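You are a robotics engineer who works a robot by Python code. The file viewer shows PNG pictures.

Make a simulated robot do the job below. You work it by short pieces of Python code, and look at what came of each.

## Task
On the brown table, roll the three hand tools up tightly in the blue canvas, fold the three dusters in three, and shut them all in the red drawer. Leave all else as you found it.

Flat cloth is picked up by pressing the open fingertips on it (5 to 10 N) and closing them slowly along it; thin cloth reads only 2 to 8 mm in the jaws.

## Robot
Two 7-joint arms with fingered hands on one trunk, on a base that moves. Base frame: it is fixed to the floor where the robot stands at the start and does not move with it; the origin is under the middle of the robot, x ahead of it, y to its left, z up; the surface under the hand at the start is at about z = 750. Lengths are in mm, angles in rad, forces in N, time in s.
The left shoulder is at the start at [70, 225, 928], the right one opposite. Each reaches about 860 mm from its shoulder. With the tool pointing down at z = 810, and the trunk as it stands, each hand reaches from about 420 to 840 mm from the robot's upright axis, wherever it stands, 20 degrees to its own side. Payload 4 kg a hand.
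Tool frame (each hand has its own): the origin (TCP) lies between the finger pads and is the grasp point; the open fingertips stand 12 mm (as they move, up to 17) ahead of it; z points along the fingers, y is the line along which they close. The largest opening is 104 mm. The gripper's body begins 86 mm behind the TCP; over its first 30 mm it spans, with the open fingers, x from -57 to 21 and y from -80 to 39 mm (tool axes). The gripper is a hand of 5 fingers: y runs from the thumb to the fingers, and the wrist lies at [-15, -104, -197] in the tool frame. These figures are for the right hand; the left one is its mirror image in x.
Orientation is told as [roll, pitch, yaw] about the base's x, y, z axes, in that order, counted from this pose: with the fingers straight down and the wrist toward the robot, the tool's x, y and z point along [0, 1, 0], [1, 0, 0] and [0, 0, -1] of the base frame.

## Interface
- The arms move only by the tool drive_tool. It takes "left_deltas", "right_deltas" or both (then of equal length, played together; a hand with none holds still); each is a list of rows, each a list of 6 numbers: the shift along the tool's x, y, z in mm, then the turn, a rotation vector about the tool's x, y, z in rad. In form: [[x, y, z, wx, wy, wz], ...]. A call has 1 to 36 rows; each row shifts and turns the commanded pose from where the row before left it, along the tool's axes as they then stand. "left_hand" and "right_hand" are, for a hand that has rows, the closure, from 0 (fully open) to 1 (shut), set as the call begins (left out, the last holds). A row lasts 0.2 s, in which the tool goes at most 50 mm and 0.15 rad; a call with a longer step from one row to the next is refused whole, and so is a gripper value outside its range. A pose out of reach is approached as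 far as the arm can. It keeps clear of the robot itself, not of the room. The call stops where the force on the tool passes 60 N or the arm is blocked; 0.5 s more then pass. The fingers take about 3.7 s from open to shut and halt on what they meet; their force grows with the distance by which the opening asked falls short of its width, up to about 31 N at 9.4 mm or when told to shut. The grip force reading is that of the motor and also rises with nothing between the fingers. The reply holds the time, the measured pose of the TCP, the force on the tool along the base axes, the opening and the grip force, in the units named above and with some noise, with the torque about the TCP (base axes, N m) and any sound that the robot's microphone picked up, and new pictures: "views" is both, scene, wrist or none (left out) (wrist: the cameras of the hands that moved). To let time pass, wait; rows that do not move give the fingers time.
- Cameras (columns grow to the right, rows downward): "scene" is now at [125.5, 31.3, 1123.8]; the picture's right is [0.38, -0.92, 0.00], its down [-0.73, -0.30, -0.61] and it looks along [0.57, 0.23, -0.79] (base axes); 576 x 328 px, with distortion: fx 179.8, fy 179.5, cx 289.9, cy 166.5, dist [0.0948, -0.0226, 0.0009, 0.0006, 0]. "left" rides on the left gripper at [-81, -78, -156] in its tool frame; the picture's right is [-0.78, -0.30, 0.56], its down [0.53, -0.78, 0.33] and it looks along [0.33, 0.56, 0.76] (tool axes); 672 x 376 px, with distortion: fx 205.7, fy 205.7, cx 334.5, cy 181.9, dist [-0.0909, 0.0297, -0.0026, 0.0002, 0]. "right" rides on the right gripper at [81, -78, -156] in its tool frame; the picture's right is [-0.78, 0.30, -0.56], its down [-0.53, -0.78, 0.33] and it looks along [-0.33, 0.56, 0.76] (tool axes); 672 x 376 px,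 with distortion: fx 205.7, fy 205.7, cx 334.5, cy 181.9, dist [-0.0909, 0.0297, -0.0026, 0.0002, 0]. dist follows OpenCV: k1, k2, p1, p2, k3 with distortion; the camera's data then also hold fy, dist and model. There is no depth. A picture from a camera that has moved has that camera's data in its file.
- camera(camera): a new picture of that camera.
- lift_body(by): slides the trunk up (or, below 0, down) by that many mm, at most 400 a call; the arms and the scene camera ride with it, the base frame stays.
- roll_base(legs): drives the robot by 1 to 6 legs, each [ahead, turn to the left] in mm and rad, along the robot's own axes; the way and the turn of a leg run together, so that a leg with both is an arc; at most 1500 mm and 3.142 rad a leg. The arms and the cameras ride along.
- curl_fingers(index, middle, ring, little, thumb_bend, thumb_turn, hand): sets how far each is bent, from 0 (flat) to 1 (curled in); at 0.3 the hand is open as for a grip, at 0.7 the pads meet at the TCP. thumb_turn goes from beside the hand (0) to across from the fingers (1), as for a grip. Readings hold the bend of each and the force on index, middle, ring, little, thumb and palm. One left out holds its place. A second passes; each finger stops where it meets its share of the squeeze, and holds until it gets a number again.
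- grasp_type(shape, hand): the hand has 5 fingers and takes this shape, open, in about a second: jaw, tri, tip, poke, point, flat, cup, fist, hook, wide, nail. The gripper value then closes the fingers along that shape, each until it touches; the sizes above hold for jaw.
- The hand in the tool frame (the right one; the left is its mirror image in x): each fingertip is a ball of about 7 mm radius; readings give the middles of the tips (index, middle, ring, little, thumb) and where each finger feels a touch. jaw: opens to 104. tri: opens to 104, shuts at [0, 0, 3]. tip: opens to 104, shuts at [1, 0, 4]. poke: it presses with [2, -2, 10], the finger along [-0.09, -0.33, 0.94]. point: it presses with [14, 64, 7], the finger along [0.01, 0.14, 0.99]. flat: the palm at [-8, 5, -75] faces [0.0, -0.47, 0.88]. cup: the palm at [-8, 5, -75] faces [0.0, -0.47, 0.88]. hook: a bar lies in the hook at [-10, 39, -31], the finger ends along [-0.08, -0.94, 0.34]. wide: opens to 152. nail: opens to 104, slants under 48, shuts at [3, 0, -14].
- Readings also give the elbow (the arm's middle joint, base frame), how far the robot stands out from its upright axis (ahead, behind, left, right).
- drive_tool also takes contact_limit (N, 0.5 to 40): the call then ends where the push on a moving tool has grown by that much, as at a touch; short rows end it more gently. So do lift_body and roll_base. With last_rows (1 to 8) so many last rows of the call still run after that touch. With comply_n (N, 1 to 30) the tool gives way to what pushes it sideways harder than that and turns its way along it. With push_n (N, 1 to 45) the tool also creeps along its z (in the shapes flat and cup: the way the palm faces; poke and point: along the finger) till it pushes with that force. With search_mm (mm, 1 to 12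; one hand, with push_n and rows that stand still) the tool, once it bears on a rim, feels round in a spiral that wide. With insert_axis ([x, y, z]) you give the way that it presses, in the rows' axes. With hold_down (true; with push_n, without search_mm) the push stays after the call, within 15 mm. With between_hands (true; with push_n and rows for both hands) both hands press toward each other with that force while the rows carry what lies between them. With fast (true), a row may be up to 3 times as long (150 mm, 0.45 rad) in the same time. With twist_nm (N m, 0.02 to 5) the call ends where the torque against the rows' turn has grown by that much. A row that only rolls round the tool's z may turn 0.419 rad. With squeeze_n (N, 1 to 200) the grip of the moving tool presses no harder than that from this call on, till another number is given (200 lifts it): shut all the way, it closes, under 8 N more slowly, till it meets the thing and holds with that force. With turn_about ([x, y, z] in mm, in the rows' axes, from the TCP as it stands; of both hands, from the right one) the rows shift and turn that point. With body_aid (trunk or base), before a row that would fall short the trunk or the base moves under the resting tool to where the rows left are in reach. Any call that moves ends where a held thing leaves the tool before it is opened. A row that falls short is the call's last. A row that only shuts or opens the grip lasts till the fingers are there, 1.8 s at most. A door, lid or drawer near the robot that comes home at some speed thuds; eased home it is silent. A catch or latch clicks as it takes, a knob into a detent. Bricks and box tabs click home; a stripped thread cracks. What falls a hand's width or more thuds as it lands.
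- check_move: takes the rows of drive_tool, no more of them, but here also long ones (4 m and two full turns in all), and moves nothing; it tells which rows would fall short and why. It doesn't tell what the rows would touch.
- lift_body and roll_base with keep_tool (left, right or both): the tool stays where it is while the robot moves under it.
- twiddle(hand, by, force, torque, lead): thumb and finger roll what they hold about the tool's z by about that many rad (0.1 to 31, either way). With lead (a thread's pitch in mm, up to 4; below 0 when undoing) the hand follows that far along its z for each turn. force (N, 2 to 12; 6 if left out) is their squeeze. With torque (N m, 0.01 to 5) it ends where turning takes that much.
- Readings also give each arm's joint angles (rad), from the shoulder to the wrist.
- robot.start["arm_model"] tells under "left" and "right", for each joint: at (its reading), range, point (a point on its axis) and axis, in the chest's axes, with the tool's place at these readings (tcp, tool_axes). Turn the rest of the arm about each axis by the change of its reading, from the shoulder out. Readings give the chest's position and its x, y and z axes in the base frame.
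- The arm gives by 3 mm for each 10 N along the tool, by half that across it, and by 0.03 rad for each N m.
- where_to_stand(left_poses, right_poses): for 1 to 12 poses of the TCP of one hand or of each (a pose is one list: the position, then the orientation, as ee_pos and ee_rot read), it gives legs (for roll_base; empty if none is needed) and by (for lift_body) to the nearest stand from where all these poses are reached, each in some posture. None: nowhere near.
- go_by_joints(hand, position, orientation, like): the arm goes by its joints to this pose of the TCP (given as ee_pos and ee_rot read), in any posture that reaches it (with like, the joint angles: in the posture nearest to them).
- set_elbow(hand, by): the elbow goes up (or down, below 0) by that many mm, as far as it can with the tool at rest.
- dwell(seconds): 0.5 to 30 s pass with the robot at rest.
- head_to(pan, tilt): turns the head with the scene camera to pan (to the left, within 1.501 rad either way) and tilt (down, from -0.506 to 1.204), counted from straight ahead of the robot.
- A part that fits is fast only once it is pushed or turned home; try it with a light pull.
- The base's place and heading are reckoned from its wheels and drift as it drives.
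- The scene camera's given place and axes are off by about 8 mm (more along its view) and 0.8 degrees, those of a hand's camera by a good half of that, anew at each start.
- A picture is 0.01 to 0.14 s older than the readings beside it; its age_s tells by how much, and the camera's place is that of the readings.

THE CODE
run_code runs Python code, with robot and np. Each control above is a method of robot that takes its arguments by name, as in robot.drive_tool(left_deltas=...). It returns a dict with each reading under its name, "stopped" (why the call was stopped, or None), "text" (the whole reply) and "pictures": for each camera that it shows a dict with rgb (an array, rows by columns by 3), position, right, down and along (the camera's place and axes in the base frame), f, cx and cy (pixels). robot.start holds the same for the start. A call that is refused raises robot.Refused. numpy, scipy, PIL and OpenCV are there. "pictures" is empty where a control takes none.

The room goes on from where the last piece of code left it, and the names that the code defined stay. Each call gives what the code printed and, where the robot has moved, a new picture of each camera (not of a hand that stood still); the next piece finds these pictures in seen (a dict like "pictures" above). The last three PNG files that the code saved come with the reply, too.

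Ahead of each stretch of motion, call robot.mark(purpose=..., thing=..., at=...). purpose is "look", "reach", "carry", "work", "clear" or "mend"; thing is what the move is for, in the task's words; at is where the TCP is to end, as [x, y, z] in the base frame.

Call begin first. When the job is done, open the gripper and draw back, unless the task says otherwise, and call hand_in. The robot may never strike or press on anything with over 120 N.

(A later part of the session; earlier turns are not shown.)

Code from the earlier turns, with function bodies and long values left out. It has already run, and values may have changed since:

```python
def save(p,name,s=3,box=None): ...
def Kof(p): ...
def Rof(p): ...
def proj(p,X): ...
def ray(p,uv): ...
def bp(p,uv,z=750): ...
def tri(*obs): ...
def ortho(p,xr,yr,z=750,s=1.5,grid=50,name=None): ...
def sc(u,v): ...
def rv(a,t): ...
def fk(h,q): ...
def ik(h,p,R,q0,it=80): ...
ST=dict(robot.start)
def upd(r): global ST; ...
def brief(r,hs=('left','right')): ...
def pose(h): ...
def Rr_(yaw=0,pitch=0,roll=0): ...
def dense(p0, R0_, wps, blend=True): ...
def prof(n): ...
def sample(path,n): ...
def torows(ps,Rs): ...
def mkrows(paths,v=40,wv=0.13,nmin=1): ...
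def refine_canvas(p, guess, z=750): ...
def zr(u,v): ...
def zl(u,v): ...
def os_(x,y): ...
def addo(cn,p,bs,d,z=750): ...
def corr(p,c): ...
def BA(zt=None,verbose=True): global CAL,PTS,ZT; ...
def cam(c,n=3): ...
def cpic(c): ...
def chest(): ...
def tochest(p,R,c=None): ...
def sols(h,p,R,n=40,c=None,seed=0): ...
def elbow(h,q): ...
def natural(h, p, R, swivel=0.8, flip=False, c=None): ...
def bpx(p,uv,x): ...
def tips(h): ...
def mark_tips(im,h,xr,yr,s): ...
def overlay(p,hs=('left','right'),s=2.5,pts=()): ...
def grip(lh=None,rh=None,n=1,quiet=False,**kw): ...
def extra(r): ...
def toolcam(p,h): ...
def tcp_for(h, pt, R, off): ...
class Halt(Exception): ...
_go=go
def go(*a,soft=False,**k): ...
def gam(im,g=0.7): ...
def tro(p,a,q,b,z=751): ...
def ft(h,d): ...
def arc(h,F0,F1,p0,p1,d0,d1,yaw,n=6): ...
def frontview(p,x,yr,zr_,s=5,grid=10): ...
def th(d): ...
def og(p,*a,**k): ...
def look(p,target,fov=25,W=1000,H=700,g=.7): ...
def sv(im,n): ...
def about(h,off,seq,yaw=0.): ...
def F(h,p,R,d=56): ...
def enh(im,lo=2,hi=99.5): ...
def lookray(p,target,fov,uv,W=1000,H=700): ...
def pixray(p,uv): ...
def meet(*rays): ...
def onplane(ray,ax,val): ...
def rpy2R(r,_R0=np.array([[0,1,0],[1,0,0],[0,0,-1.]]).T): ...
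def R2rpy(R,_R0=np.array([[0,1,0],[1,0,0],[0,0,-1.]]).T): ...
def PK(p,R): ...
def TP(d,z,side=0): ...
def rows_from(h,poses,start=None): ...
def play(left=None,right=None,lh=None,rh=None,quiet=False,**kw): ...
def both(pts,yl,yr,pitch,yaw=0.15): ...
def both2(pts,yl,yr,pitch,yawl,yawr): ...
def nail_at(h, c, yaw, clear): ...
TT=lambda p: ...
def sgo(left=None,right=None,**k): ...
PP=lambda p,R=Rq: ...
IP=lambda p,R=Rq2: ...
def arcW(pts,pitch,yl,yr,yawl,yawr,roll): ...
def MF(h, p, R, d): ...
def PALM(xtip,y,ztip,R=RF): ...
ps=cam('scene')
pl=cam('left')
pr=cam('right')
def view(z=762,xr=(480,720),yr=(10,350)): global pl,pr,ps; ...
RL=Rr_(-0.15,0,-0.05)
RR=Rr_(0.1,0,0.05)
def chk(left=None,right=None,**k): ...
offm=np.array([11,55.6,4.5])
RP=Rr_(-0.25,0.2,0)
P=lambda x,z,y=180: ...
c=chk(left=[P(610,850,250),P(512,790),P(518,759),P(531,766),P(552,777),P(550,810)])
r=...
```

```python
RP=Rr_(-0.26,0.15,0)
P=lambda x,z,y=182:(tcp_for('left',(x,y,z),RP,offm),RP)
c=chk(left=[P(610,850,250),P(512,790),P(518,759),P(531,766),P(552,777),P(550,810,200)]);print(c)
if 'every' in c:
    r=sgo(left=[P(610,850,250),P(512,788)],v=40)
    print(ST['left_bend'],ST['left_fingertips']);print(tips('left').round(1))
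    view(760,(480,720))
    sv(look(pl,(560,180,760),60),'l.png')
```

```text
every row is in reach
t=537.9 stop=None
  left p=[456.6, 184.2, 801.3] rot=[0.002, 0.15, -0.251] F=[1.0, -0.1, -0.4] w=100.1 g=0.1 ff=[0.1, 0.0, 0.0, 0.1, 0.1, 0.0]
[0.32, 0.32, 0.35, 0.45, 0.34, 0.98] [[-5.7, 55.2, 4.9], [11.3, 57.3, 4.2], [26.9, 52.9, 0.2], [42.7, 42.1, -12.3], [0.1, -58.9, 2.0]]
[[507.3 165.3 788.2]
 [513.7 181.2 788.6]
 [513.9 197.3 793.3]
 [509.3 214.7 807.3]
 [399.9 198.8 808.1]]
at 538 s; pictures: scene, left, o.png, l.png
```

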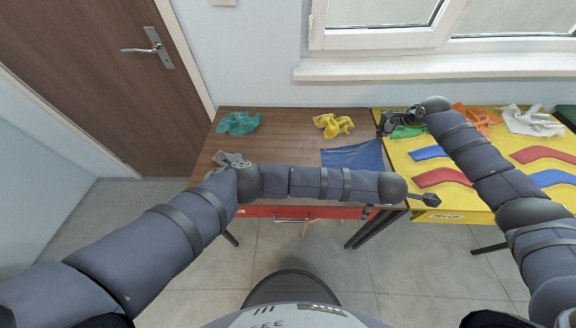

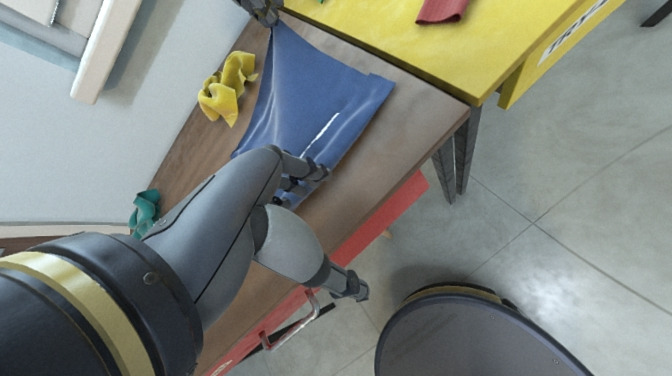

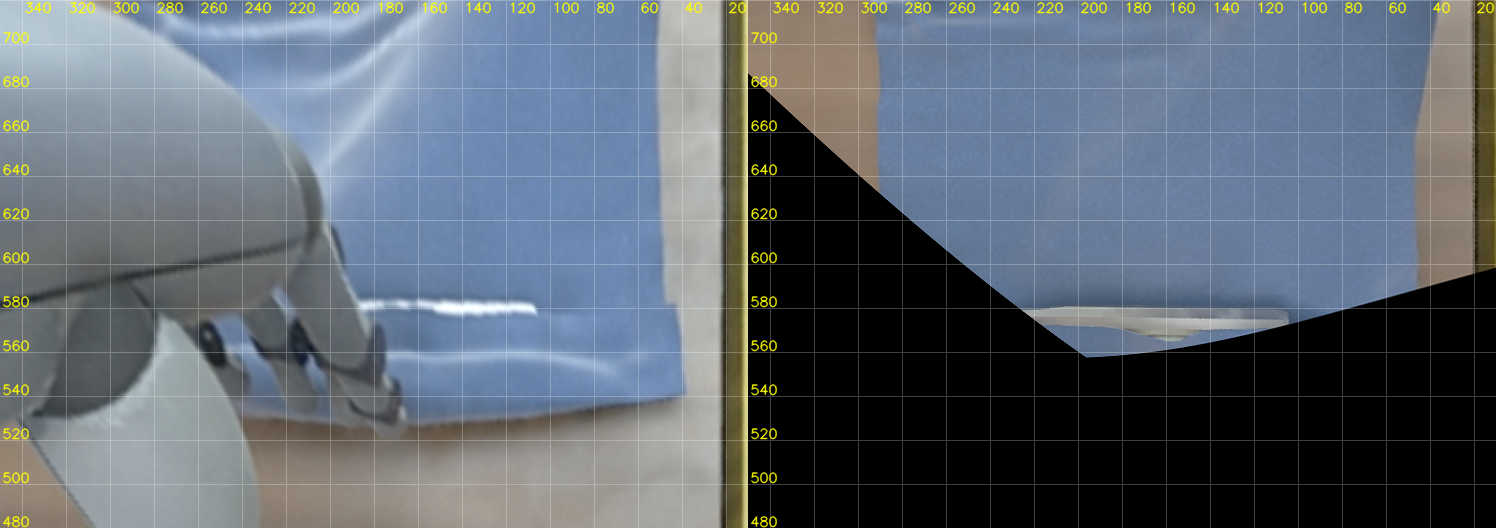

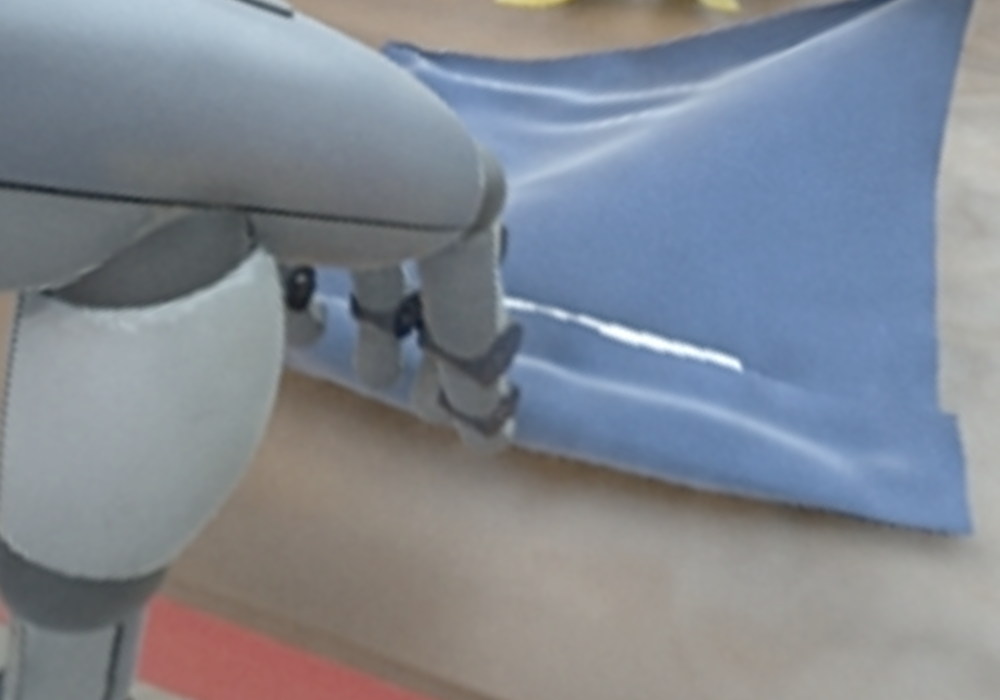

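```python
robot.mark(purpose='work',thing='three hand tools in the blue canvas',at=[495,184,790])
r=upd(robot.curl_fingers(index=0.255,hand='left'))
print(tips('left').round(1))
offm=np.array(ST['left_fingertips'][1])
wp=[P(516,760,180),P(521,759,180),P(527,761,180),P(533,767,180),P(541,773,180),P(548,776,180)]
r=sgo(left=wp,v=8)
print(tips('left').round(1))
view(765,(480,720))
sv(np.hstack([look(pl,(560,160,760),55,750,600),look(pr,(580,170,760),55,750,600)]),'l.png')
```

```text
[[515.3 161.8 792.1]
 [513.6 181.2 788.4]
 [513.8 197.3 793. ]
 [509.2 214.8 807. ]
 [399.8 198.8 807.9]]
t=541.9 stop=None
  left p=[491.3, 183.1, 789.1] rot=[0.0, 0.15, -0.26] F=[-0.1, 0.1, -0.2] w=110.4 g=0.0 ff=[0.0, 0.0, 0.0, 0.0, 0.0, 0.0]
[[552.5 159.4 779.9]
 [546.8 179.2 776.8]
 [548.7 195.7 781. ]
 [544.3 213.2 795. ]
 [434.8 198.2 795.9]]
at 542 s; pictures: scene, left, o.png, l.png
```

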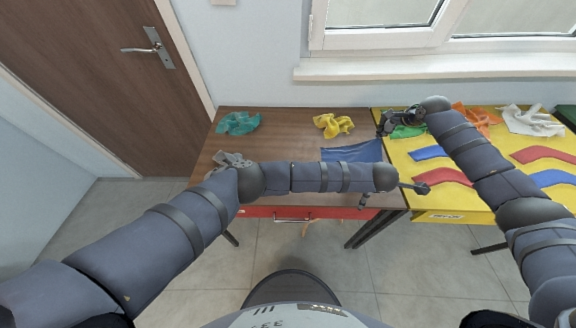

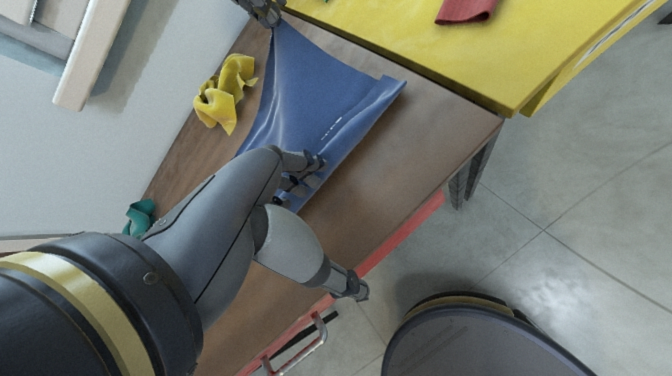

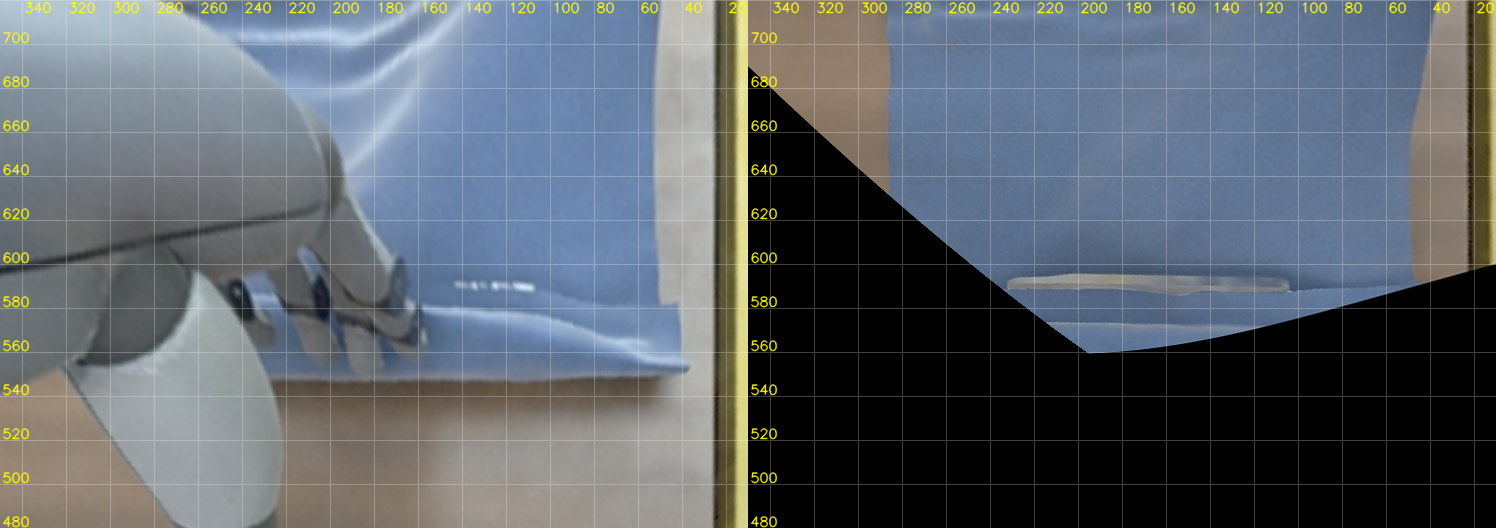

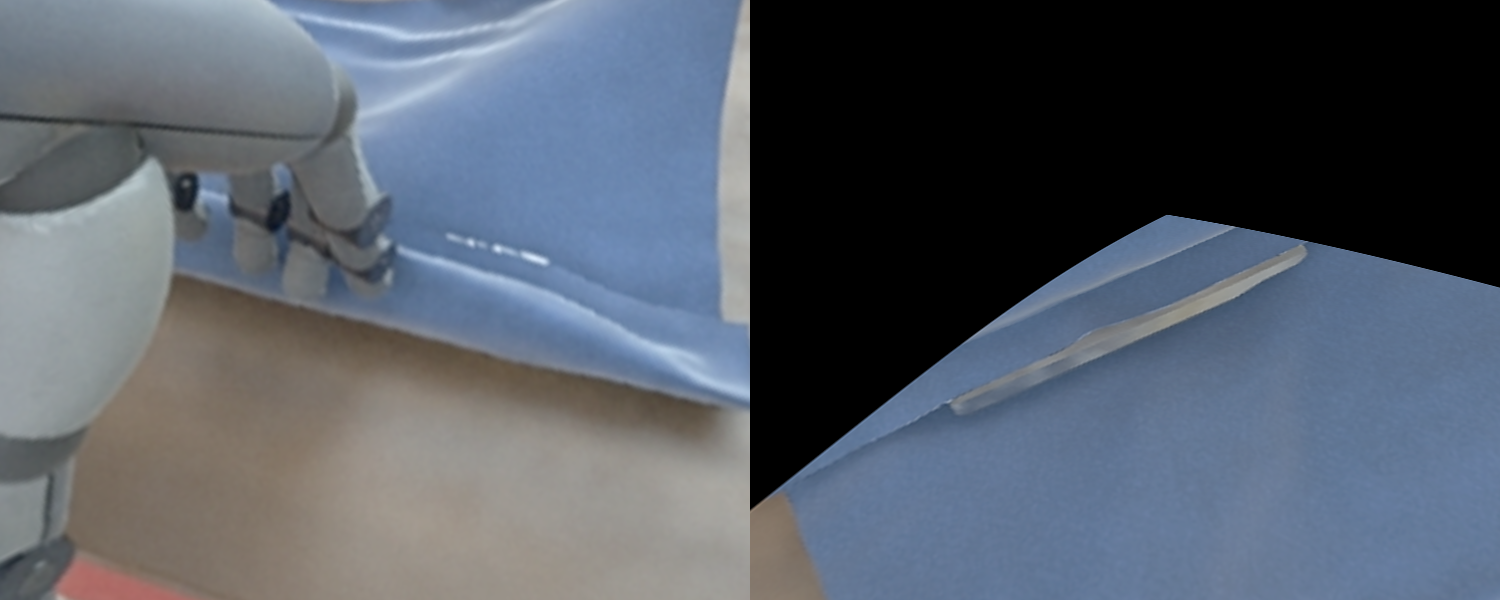

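```python
robot.mark(purpose='work',thing='three hand tools in the blue canvas',at=[504,186,790])
wp=[P(554,777,182),P(561,777.5,184)]
r=sgo(left=wp,v=5)
print(tips('left').round(1))
view(765,(480,720))
print(pl['position'],pr['position'])
sv(np.hstack([look(pl,(570,150,760),55,750,600),look(pr,(590,170,760),55,750,600)]),'l.png')
```

```text
t=543.0 stop=None
  left p=[503.6, 187.7, 790.1] rot=[0.0, 0.148, -0.26] F=[0.5, -1.3, 0.6] w=110.7 g=0.0 ff=[0.0, 0.0, 0.0, 0.0, 0.0, 0.1]
[[564.8 164.  781.1]
 [559.2 183.4 777.8]
 [561.1 200.3 782.1]
 [556.6 217.8 796.1]
 [447.  202.8 796.8]]
[433.81971302 121.76415776 955.18967738] [639.85305608 142.00077103 995.74440299]
at 543 s; pictures: scene, left, o.png, l.png
```

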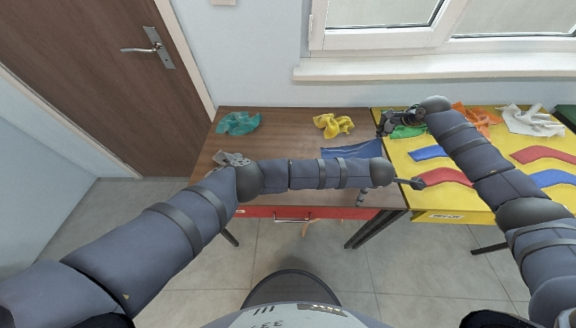

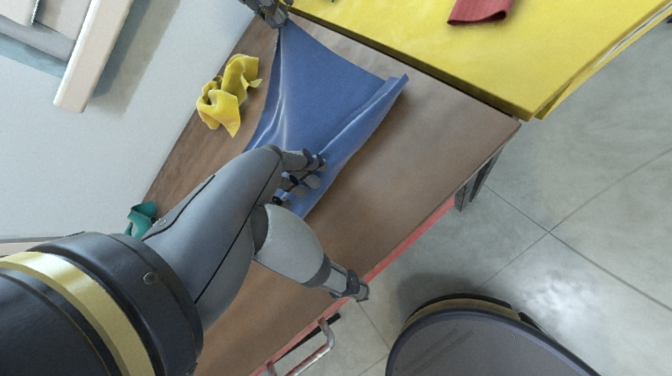

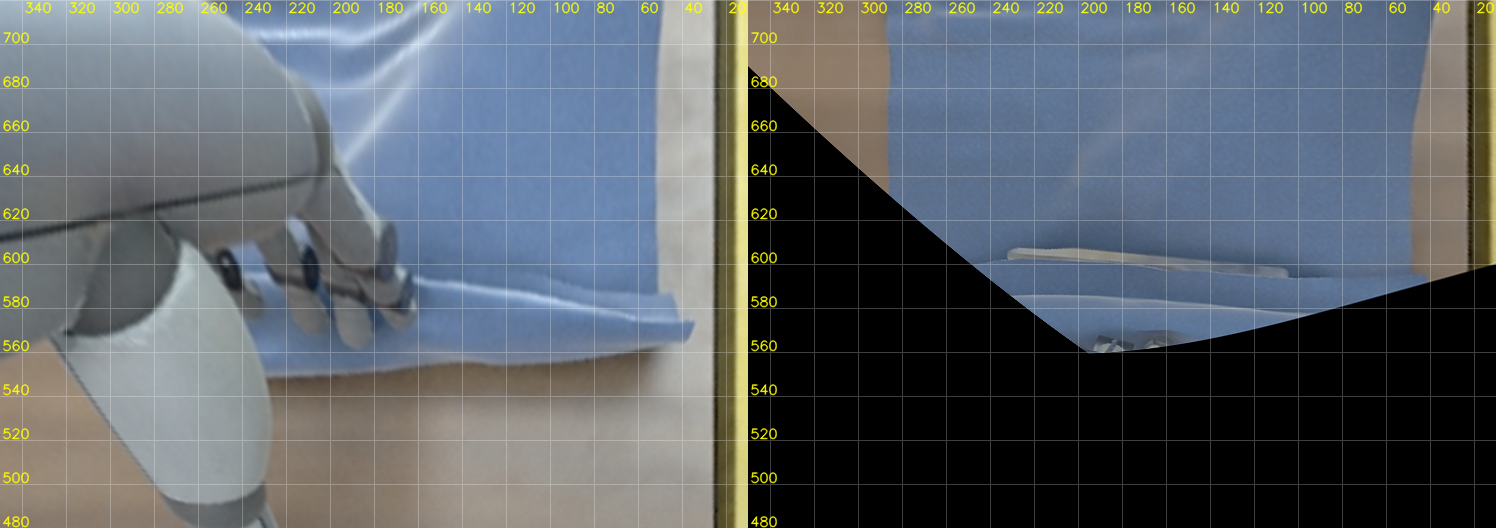

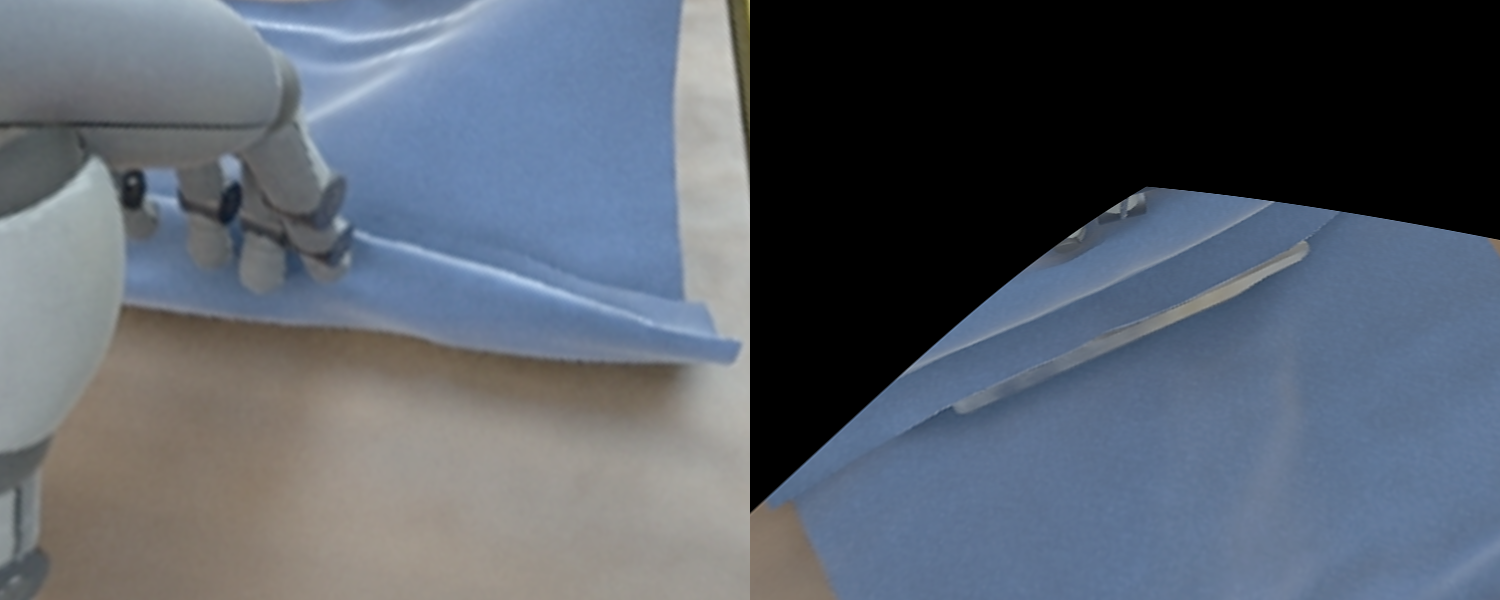

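```python
robot.mark(purpose='reach',thing='blue canvas',at=[560,250,835])
r=sgo(left=[P(560,790,188),P(580,815,240)],v=20)
view(765,(480,720))
print(pl['position'],pr['position'])
sv(np.hstack([look(pl,(580,170,760),65,750,600),look(pr,(590,170,760),55,750,600)]),'l.png')
```

```text
t=544.8 stop=None
  left p=[524.2, 243.7, 827.4] rot=[-0.002, 0.154, -0.265] F=[1.2, -0.1, -0.9] w=110.7 g=0.1 ff=[0.0, 0.1, 0.0, 0.0, 0.0, 0.1]
[454.81161716 178.25044798 992.77668988] [639.95309179 142.00026654 995.74488413]
at 545 s; pictures: scene, left, o.png, l.png
```

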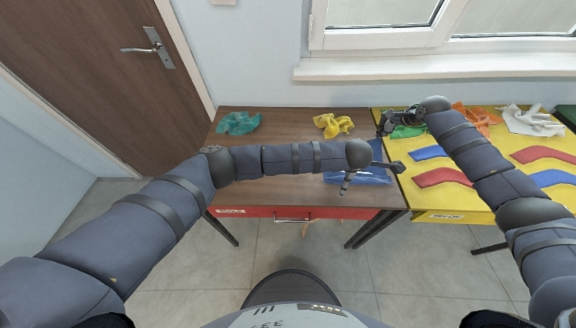

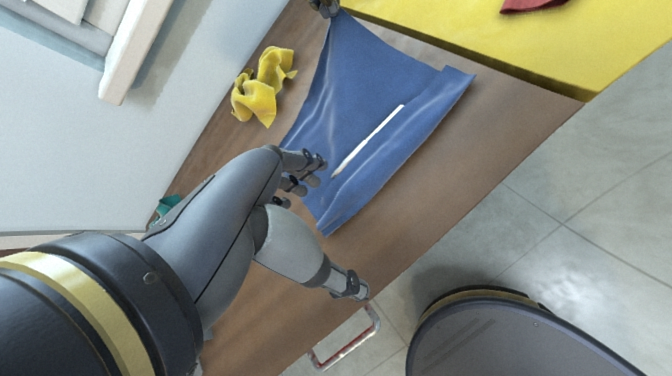

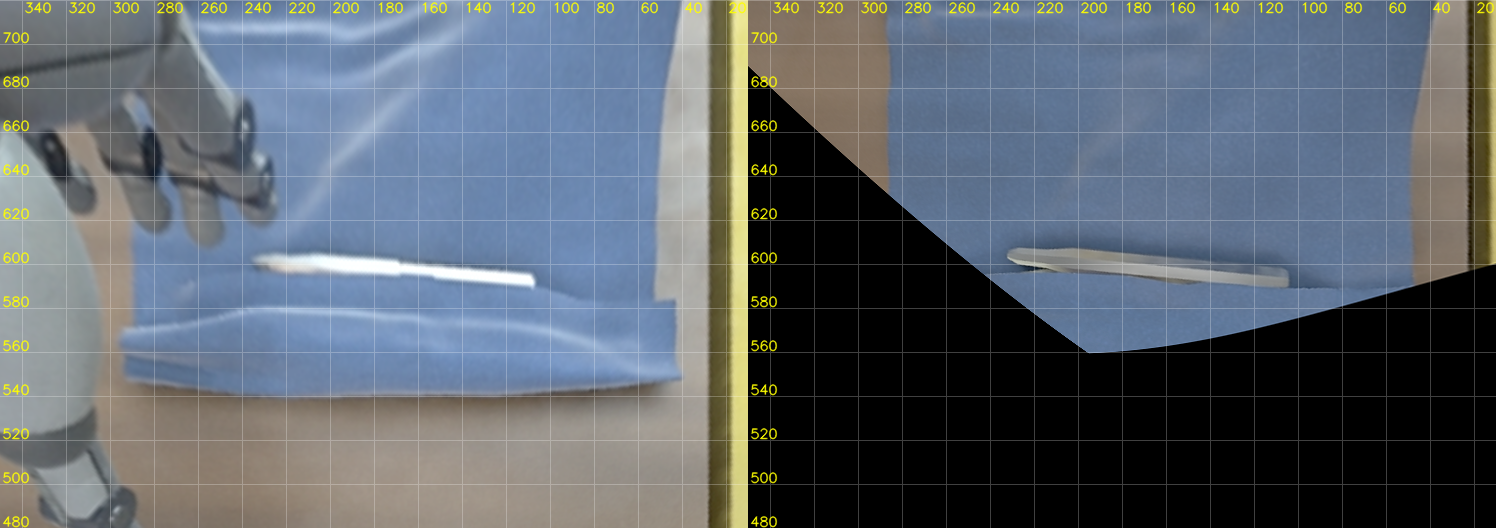

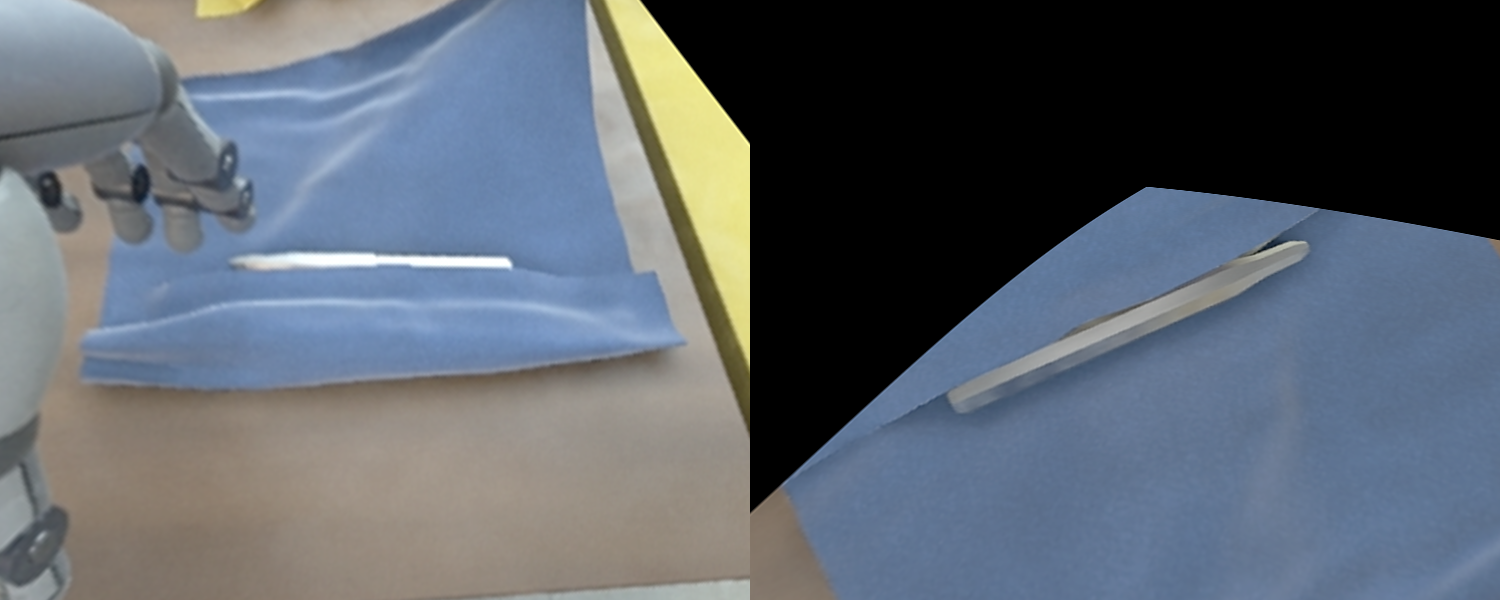

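```python
robot.mark(purpose='reach',thing='blue canvas',at=[727,277,780])
r=sgo(left=[((640,275,830),RL),((727,278,790),RL)],v=16,nmin=15,lh=0.8,squeeze_n=200)
print(tips('left').round(1))
pl=cam('left');pr=cam('right')
xr,yr=(660,780),(220,340)
a=og(pl,xr,yr,753,6,10);b=og(pr,xr,yr,753,6,10)
sv(np.hstack([mark_tips(a,'left',xr,yr,6),mark_tips(b,'left',xr,yr,6)]),'o.png')
```

```text
t=548.4 stop=None
  left p=[726.2, 277.7, 789.7] rot=[-0.044, 0.003, -0.155] F=[1.0, 0.3, -0.8] w=19.8 g=0.0 ff=[0.0, 0.0, 0.1, 0.0, 0.0, 0.0]
[[742.1 269.4 786.5]
 [744.5 286.  784.9]
 [748.  301.9 788.5]
 [753.6 318.  799.3]
 [707.5 280.5 786.5]]
at 548 s; pictures: scene, left, o.png
```

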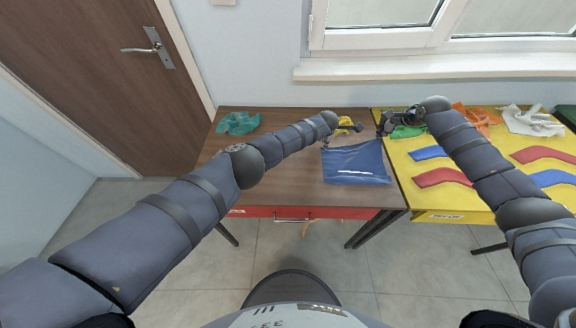

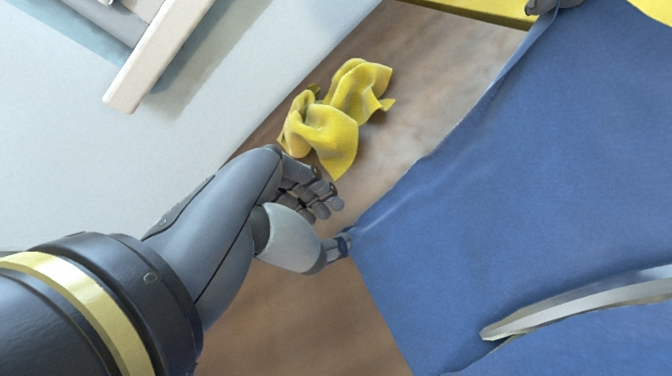

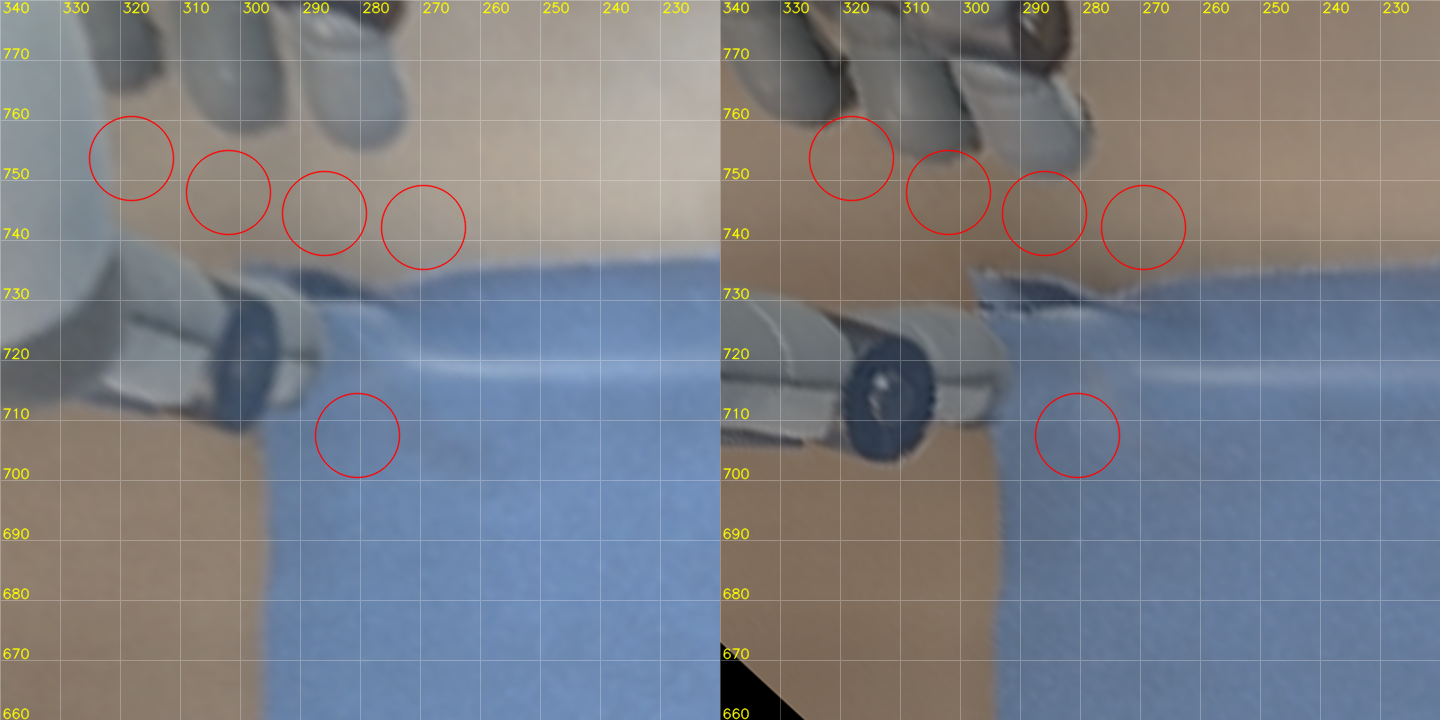

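```python
r=sgo(left=[((729.5,278,770),RL),((729.5,278,761.5),RL)],v=8)
r=grip(lh=1.0,n=6,push_n=4,squeeze_n=16)
print(tips('left').round(1))
robot.mark(purpose='work',thing='blue canvas',at=[715,280,815])
r=sgo(left=[((727,279,780),RL),((716,281,815),RL)],v=12)
pl=cam('left');pr=cam('right')
sv(np.hstack([look(pl,(716,270,805),35,750,600),look(pr,(716,270,805),35,750,600)]),'l.png')
```

```text
left hand would fall short: row 3, 4, 5 (row 3: the arm would meet the robot's body; short by 6.0 mm and 0.0 rad; the last pose is in reach with the trunk moved by -50.0 mm; with body_aid the robot looks for a place from which the rows are in reach)
Traceback (most recent call last):
  File "code160", line 1, in <module>
    r=sgo(left=[((729.5,278,770),RL),((729.5,278,761.5),RL)],v=8)
  File "code118", line 6, in sgo
    print(c['text'].split('\n')[0]); raise Halt('not in reach')
                                     ^^^^^^^^^^^^^^^^^^^^^^^^^^
Halt: not in reach
at 548 s; pictures: scene
```

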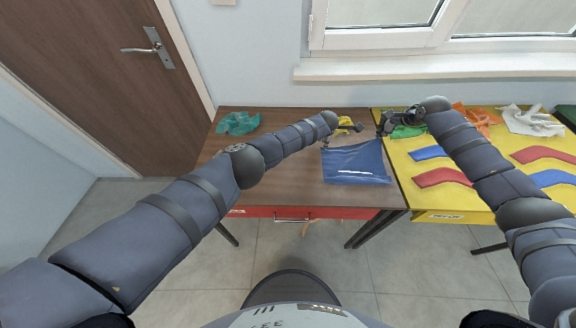

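```python
for yaw,pit,rol in [(-0.25,0,-0.05),(-0.25,0,-0.1),(-0.15,0,-0.12),(-0.35,0,-0.05),(-0.2,-0.1,-0.1),(-0.3,-0.05,-0.1),(-0.05,0,-0.1)]:
    R=Rr_(yaw,pit,rol)
    print(yaw,pit,rol,chk(left=[((729.5,278,775),R),((729.5,278,758),R)],v=8)[:200])
print(ST['left_elbow'],ST['left_joint angles'])
```

```text
-0.25 0 -0.05 left hand would fall short: row 5, 6, 7 (row 5: the arm would meet the robot's body; short by 5.0 mm and 0.0 rad; the last pose is in reach with the trunk moved by -50.0 mm; with body_aid the robot lo
-0.25 0 -0.1 left hand would fall short: row 7 (row 7: the arm would meet the robot's body; short by 4.0 mm and 0.0 rad; the last pose is in reach with the trunk moved by -50.0 mm; with body_aid the robot looks fo
-0.15 0 -0.12 left hand would fall short: row 6 (row 6: the arm would meet the robot's body; short by 3.0 mm and 0.0 rad; the last pose is in reach with the trunk moved by -50.0 mm; with body_aid the robot looks fo
-0.35 0 -0.05 left hand would fall short: row 9, 10 (row 9: the arm would meet the robot's body; short by 7.0 mm and 0.0 rad; the last pose is in reach with the trunk moved by -50.0 mm; with body_aid the robot look
-0.2 -0.1 -0.1 every row is in reach
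-0.3 -0.05 -0.1 every row is in reach
-0.05 0 -0.1 left hand would fall short: row 5, 6, 7 (row 5: the arm would meet the robot's body; short by 7.0 mm and 0.017 rad; the last pose is in reach with the trunk moved by -50.0 mm; with body_aid the robot 
[408.0, 525.0, 1058.0] [1.159, -0.314, -1.419, 0.51, 0.67, -0.867, 0.892]
at 548 s; pictures: scene
```

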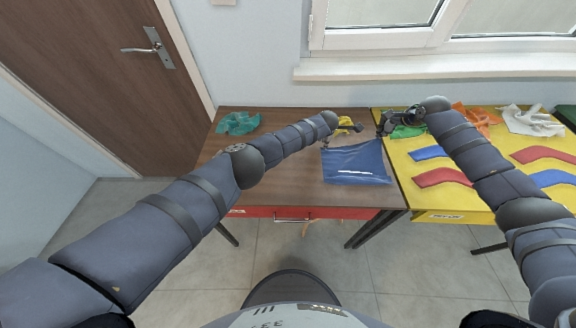

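```python
robot.mark(purpose='reach',thing='blue canvas',at=[729,279,761])
RL2=Rr_(-0.24,-0.07,-0.1)
r=sgo(left=[((730,279,772),RL2),((730,279,761.8),RL2)],v=8)
r=grip(lh=1.0,n=6,push_n=4,squeeze_n=16)
print(tips('left').round(1))
robot.mark(purpose='work',thing='blue canvas',at=[715,280,815])
r=sgo(left=[((727,279,780),RL2),((716,281,815),RL2)],v=12)
pl=cam('left');pr=cam('right')
sv(np.hstack([look(pl,(716,270,805),35,750,600),look(pr,(716,270,805),35,750,600)]),'l.png')
```

```text
t=550.0 stop=None
  left p=[729.9, 279.2, 763.6] rot=[-0.101, -0.073, -0.234] F=[-0.2, -0.1, 2.6] w=20.1 g=0.0 ff=[0.0, 0.0, 0.0, 0.1, 0.0, 0.0]
t=552.7 stop=None
  left p=[730.6, 278.2, 763.9] rot=[-0.101, -0.077, -0.236] F=[0.5, -0.5, 5.5] w=0.0 g=16.6 ff=[0.0, 4.0, 0.1, 0.0, 0.0, 0.1]
   >> left_mean force: [0.61, -0.87, 3.74]
   >> left_touch: [-, [16.1, -0.5, 11.3], -, -, -]
   >> right_mean force: [-2.44, 0.21, 0.03]
[[732.5 274.9 760.4]
 [735.6 287.3 757.9]
 [736.9 304.4 759.5]
 [742.8 320.5 771. ]
 [726.  281.4 759.3]]
t=554.4 stop=None
  left p=[716.2, 281.7, 812.5] rot=[-0.103, -0.065, -0.241] F=[0.6, -0.3, 0.4] w=0.0 g=7.0 ff=[0.0, 0.0, 0.0, 0.0, 0.0, 0.0]
at 554 s; pictures: scene, left, l.png
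```

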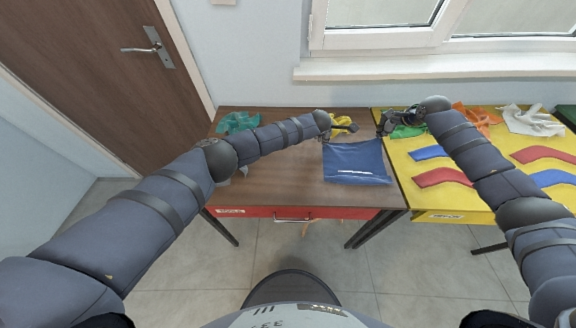

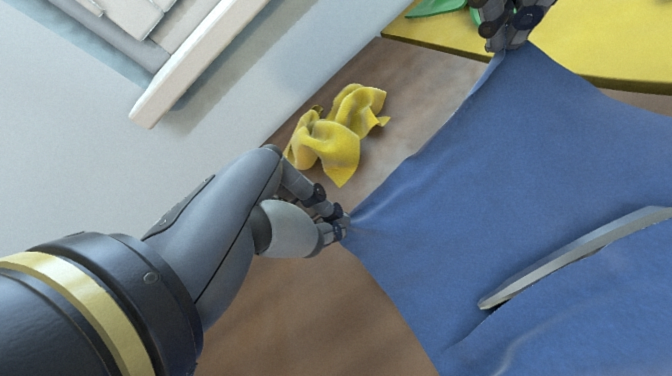

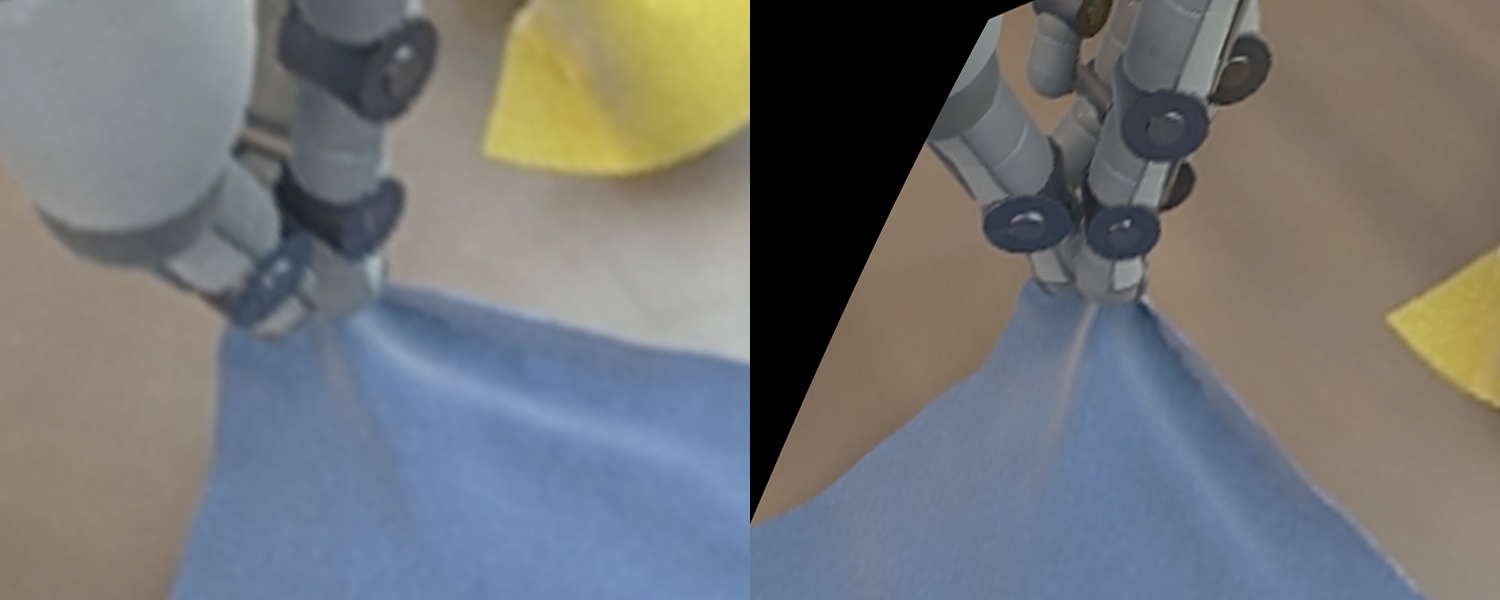

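```python
robot.mark(purpose='work',thing='blue canvas',at=[640,178,885])
r=sgo(left=[((680,282,843),RL2),((640,283,864),RL2)],right=[((695,72,868),RR),((652,72,896),RR)],v=14)
view(762,(480,720))
sv(np.hstack([look(pl,(580,190,765),65,750,600),look(pr,(580,170,765),65,750,600)]),'l.png')
sv(look(ps,(580,180,780),38),'s.png')
```

```text
t=556.5 stop=None
  left p=[639.3, 282.9, 863.8] rot=[-0.101, -0.068, -0.241] F=[0.9, -1.1, -0.7] w=0.0 g=7.2 ff=[0.0, 0.0, 0.0, 0.0, 0.0, 0.0]
  right p=[651.9, 71.3, 895.7] rot=[0.047, 0.005, 0.103] F=[-0.8, -0.3, -0.4] w=0.0 g=13.9 ff=[0.0, 0.1, 0.0, 0.0, 0.0, 0.1]
at 557 s; pictures: scene, right, left, o.png, l.png, s.png
```

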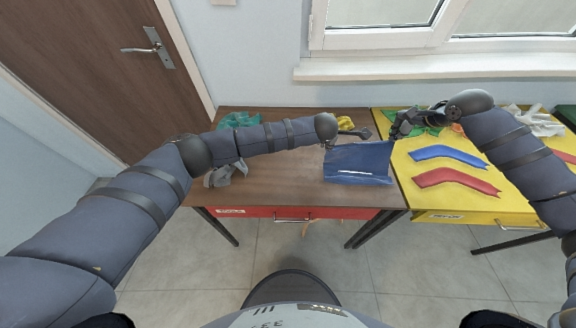

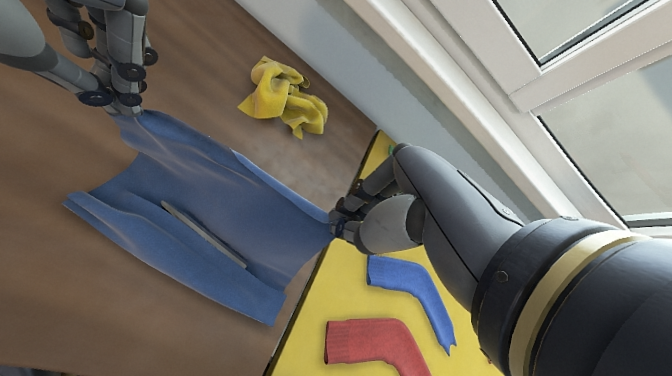

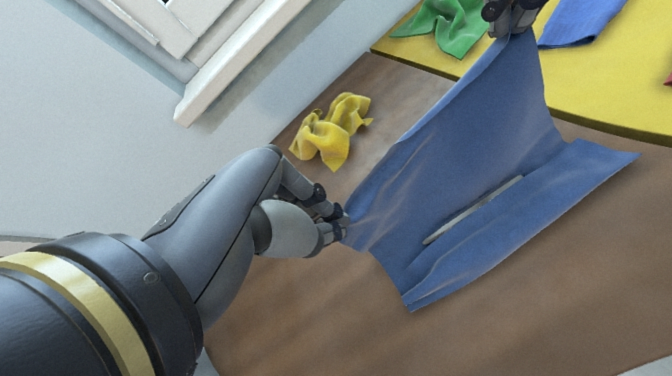

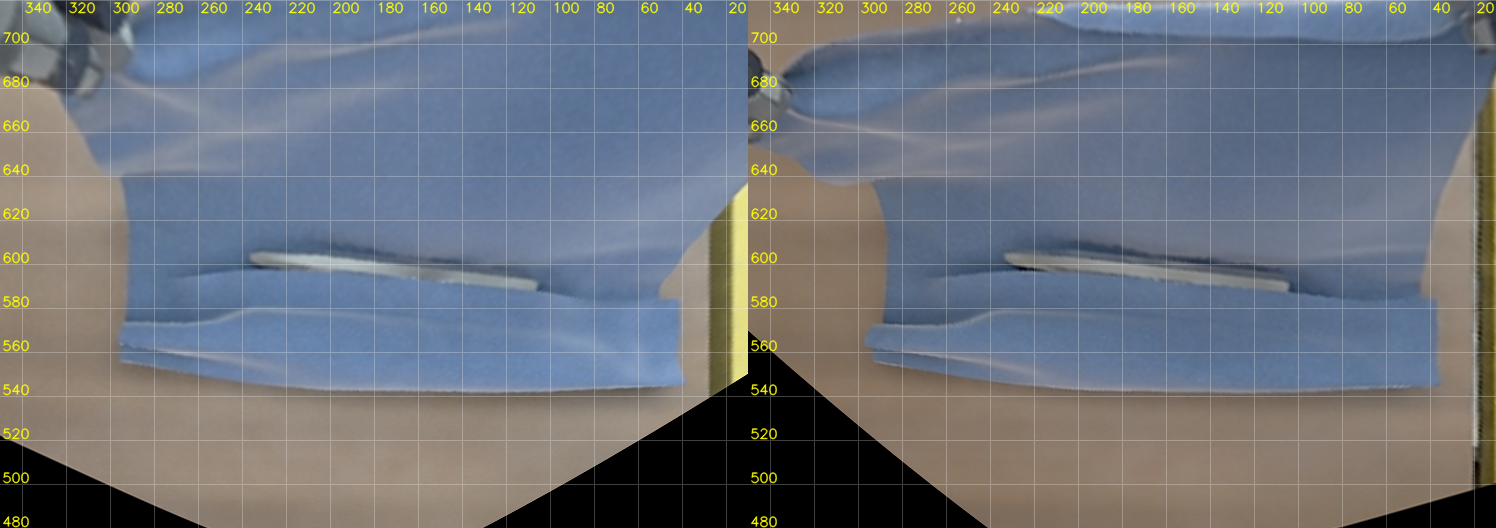

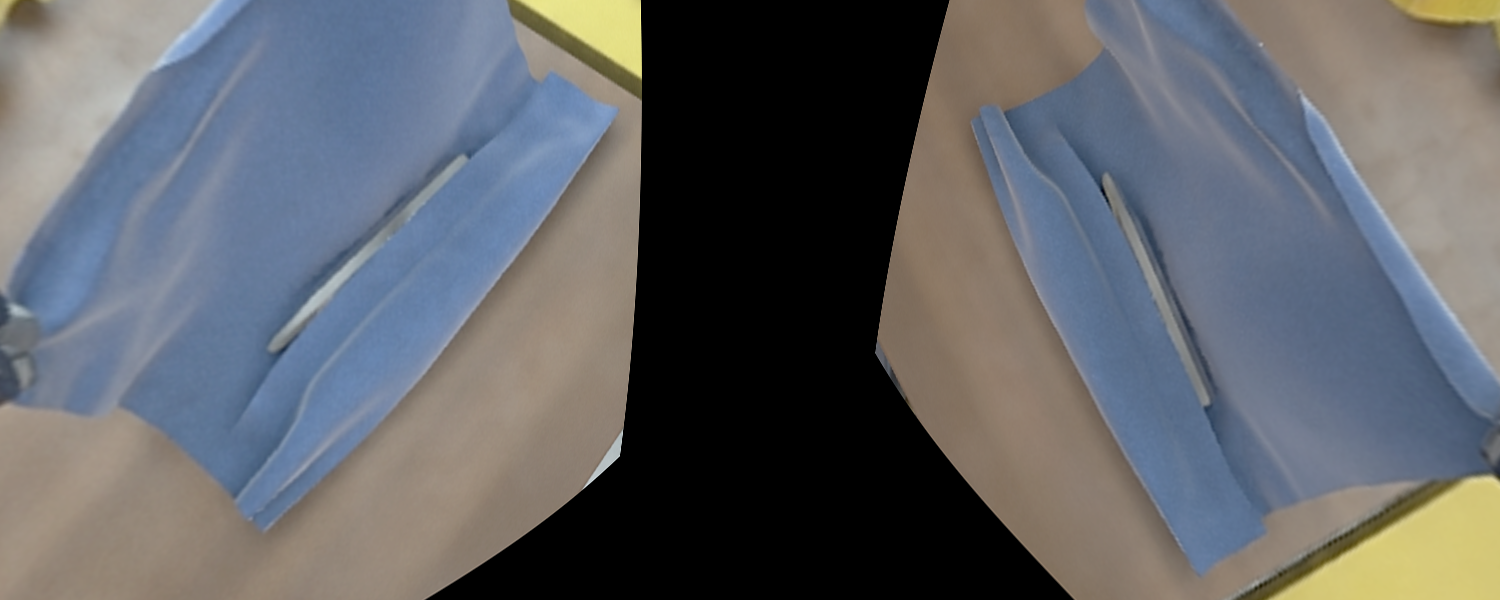

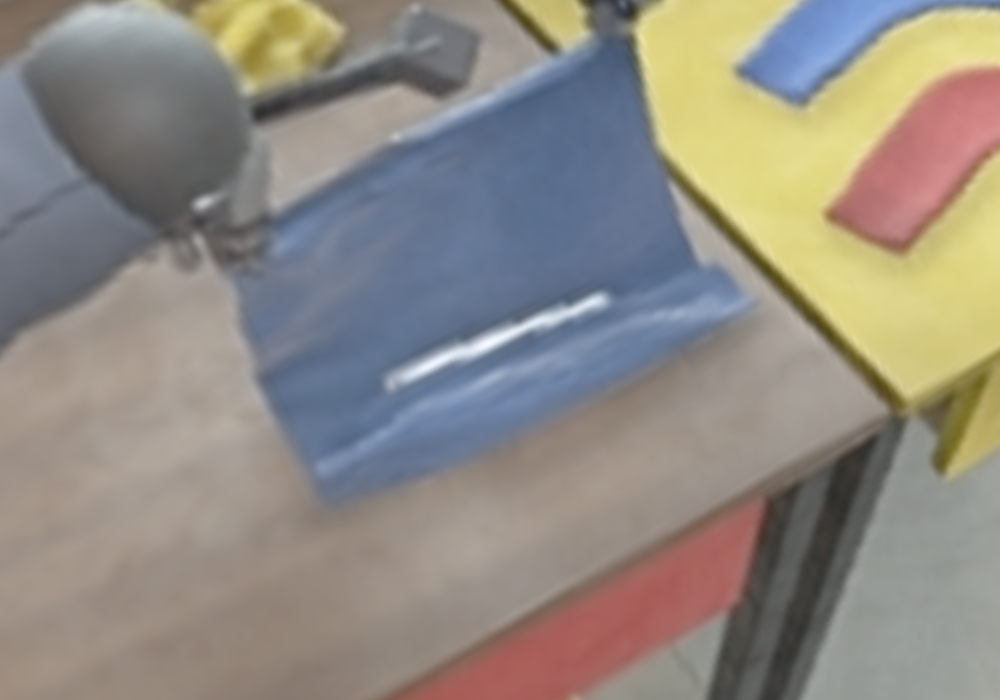

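```python
robot.mark(purpose='work',thing='blue canvas',at=[640,178,900])
r=sgo(left=[((638,286,896),RL2)],right=[((645,72,905),RR)],v=8)
view(762,(480,720))
sv(np.hstack([look(pl,(580,190,765),60,750,600),look(pr,(580,170,765),60,750,600)]),'l.png')
sv(look(ps,(580,180,780),38),'s.png')
```

```text
t=558.3 stop=None
  left p=[637.9, 285.7, 896.0] rot=[-0.101, -0.068, -0.241] F=[0.4, -0.2, 0.5] w=0.0 g=6.9 ff=[0.0, 0.0, 0.1, 0.0, 0.1, 0.0]
  right p=[645.0, 72.6, 905.2] rot=[0.056, -0.005, 0.103] F=[-2.0, -1.2, -0.6] w=0.0 g=14.3 ff=[0.1, 0.1, 0.1, 0.0, 0.1, 0.0]
at 559 s; pictures: scene, right, left, o.png, l.png, s.png
```

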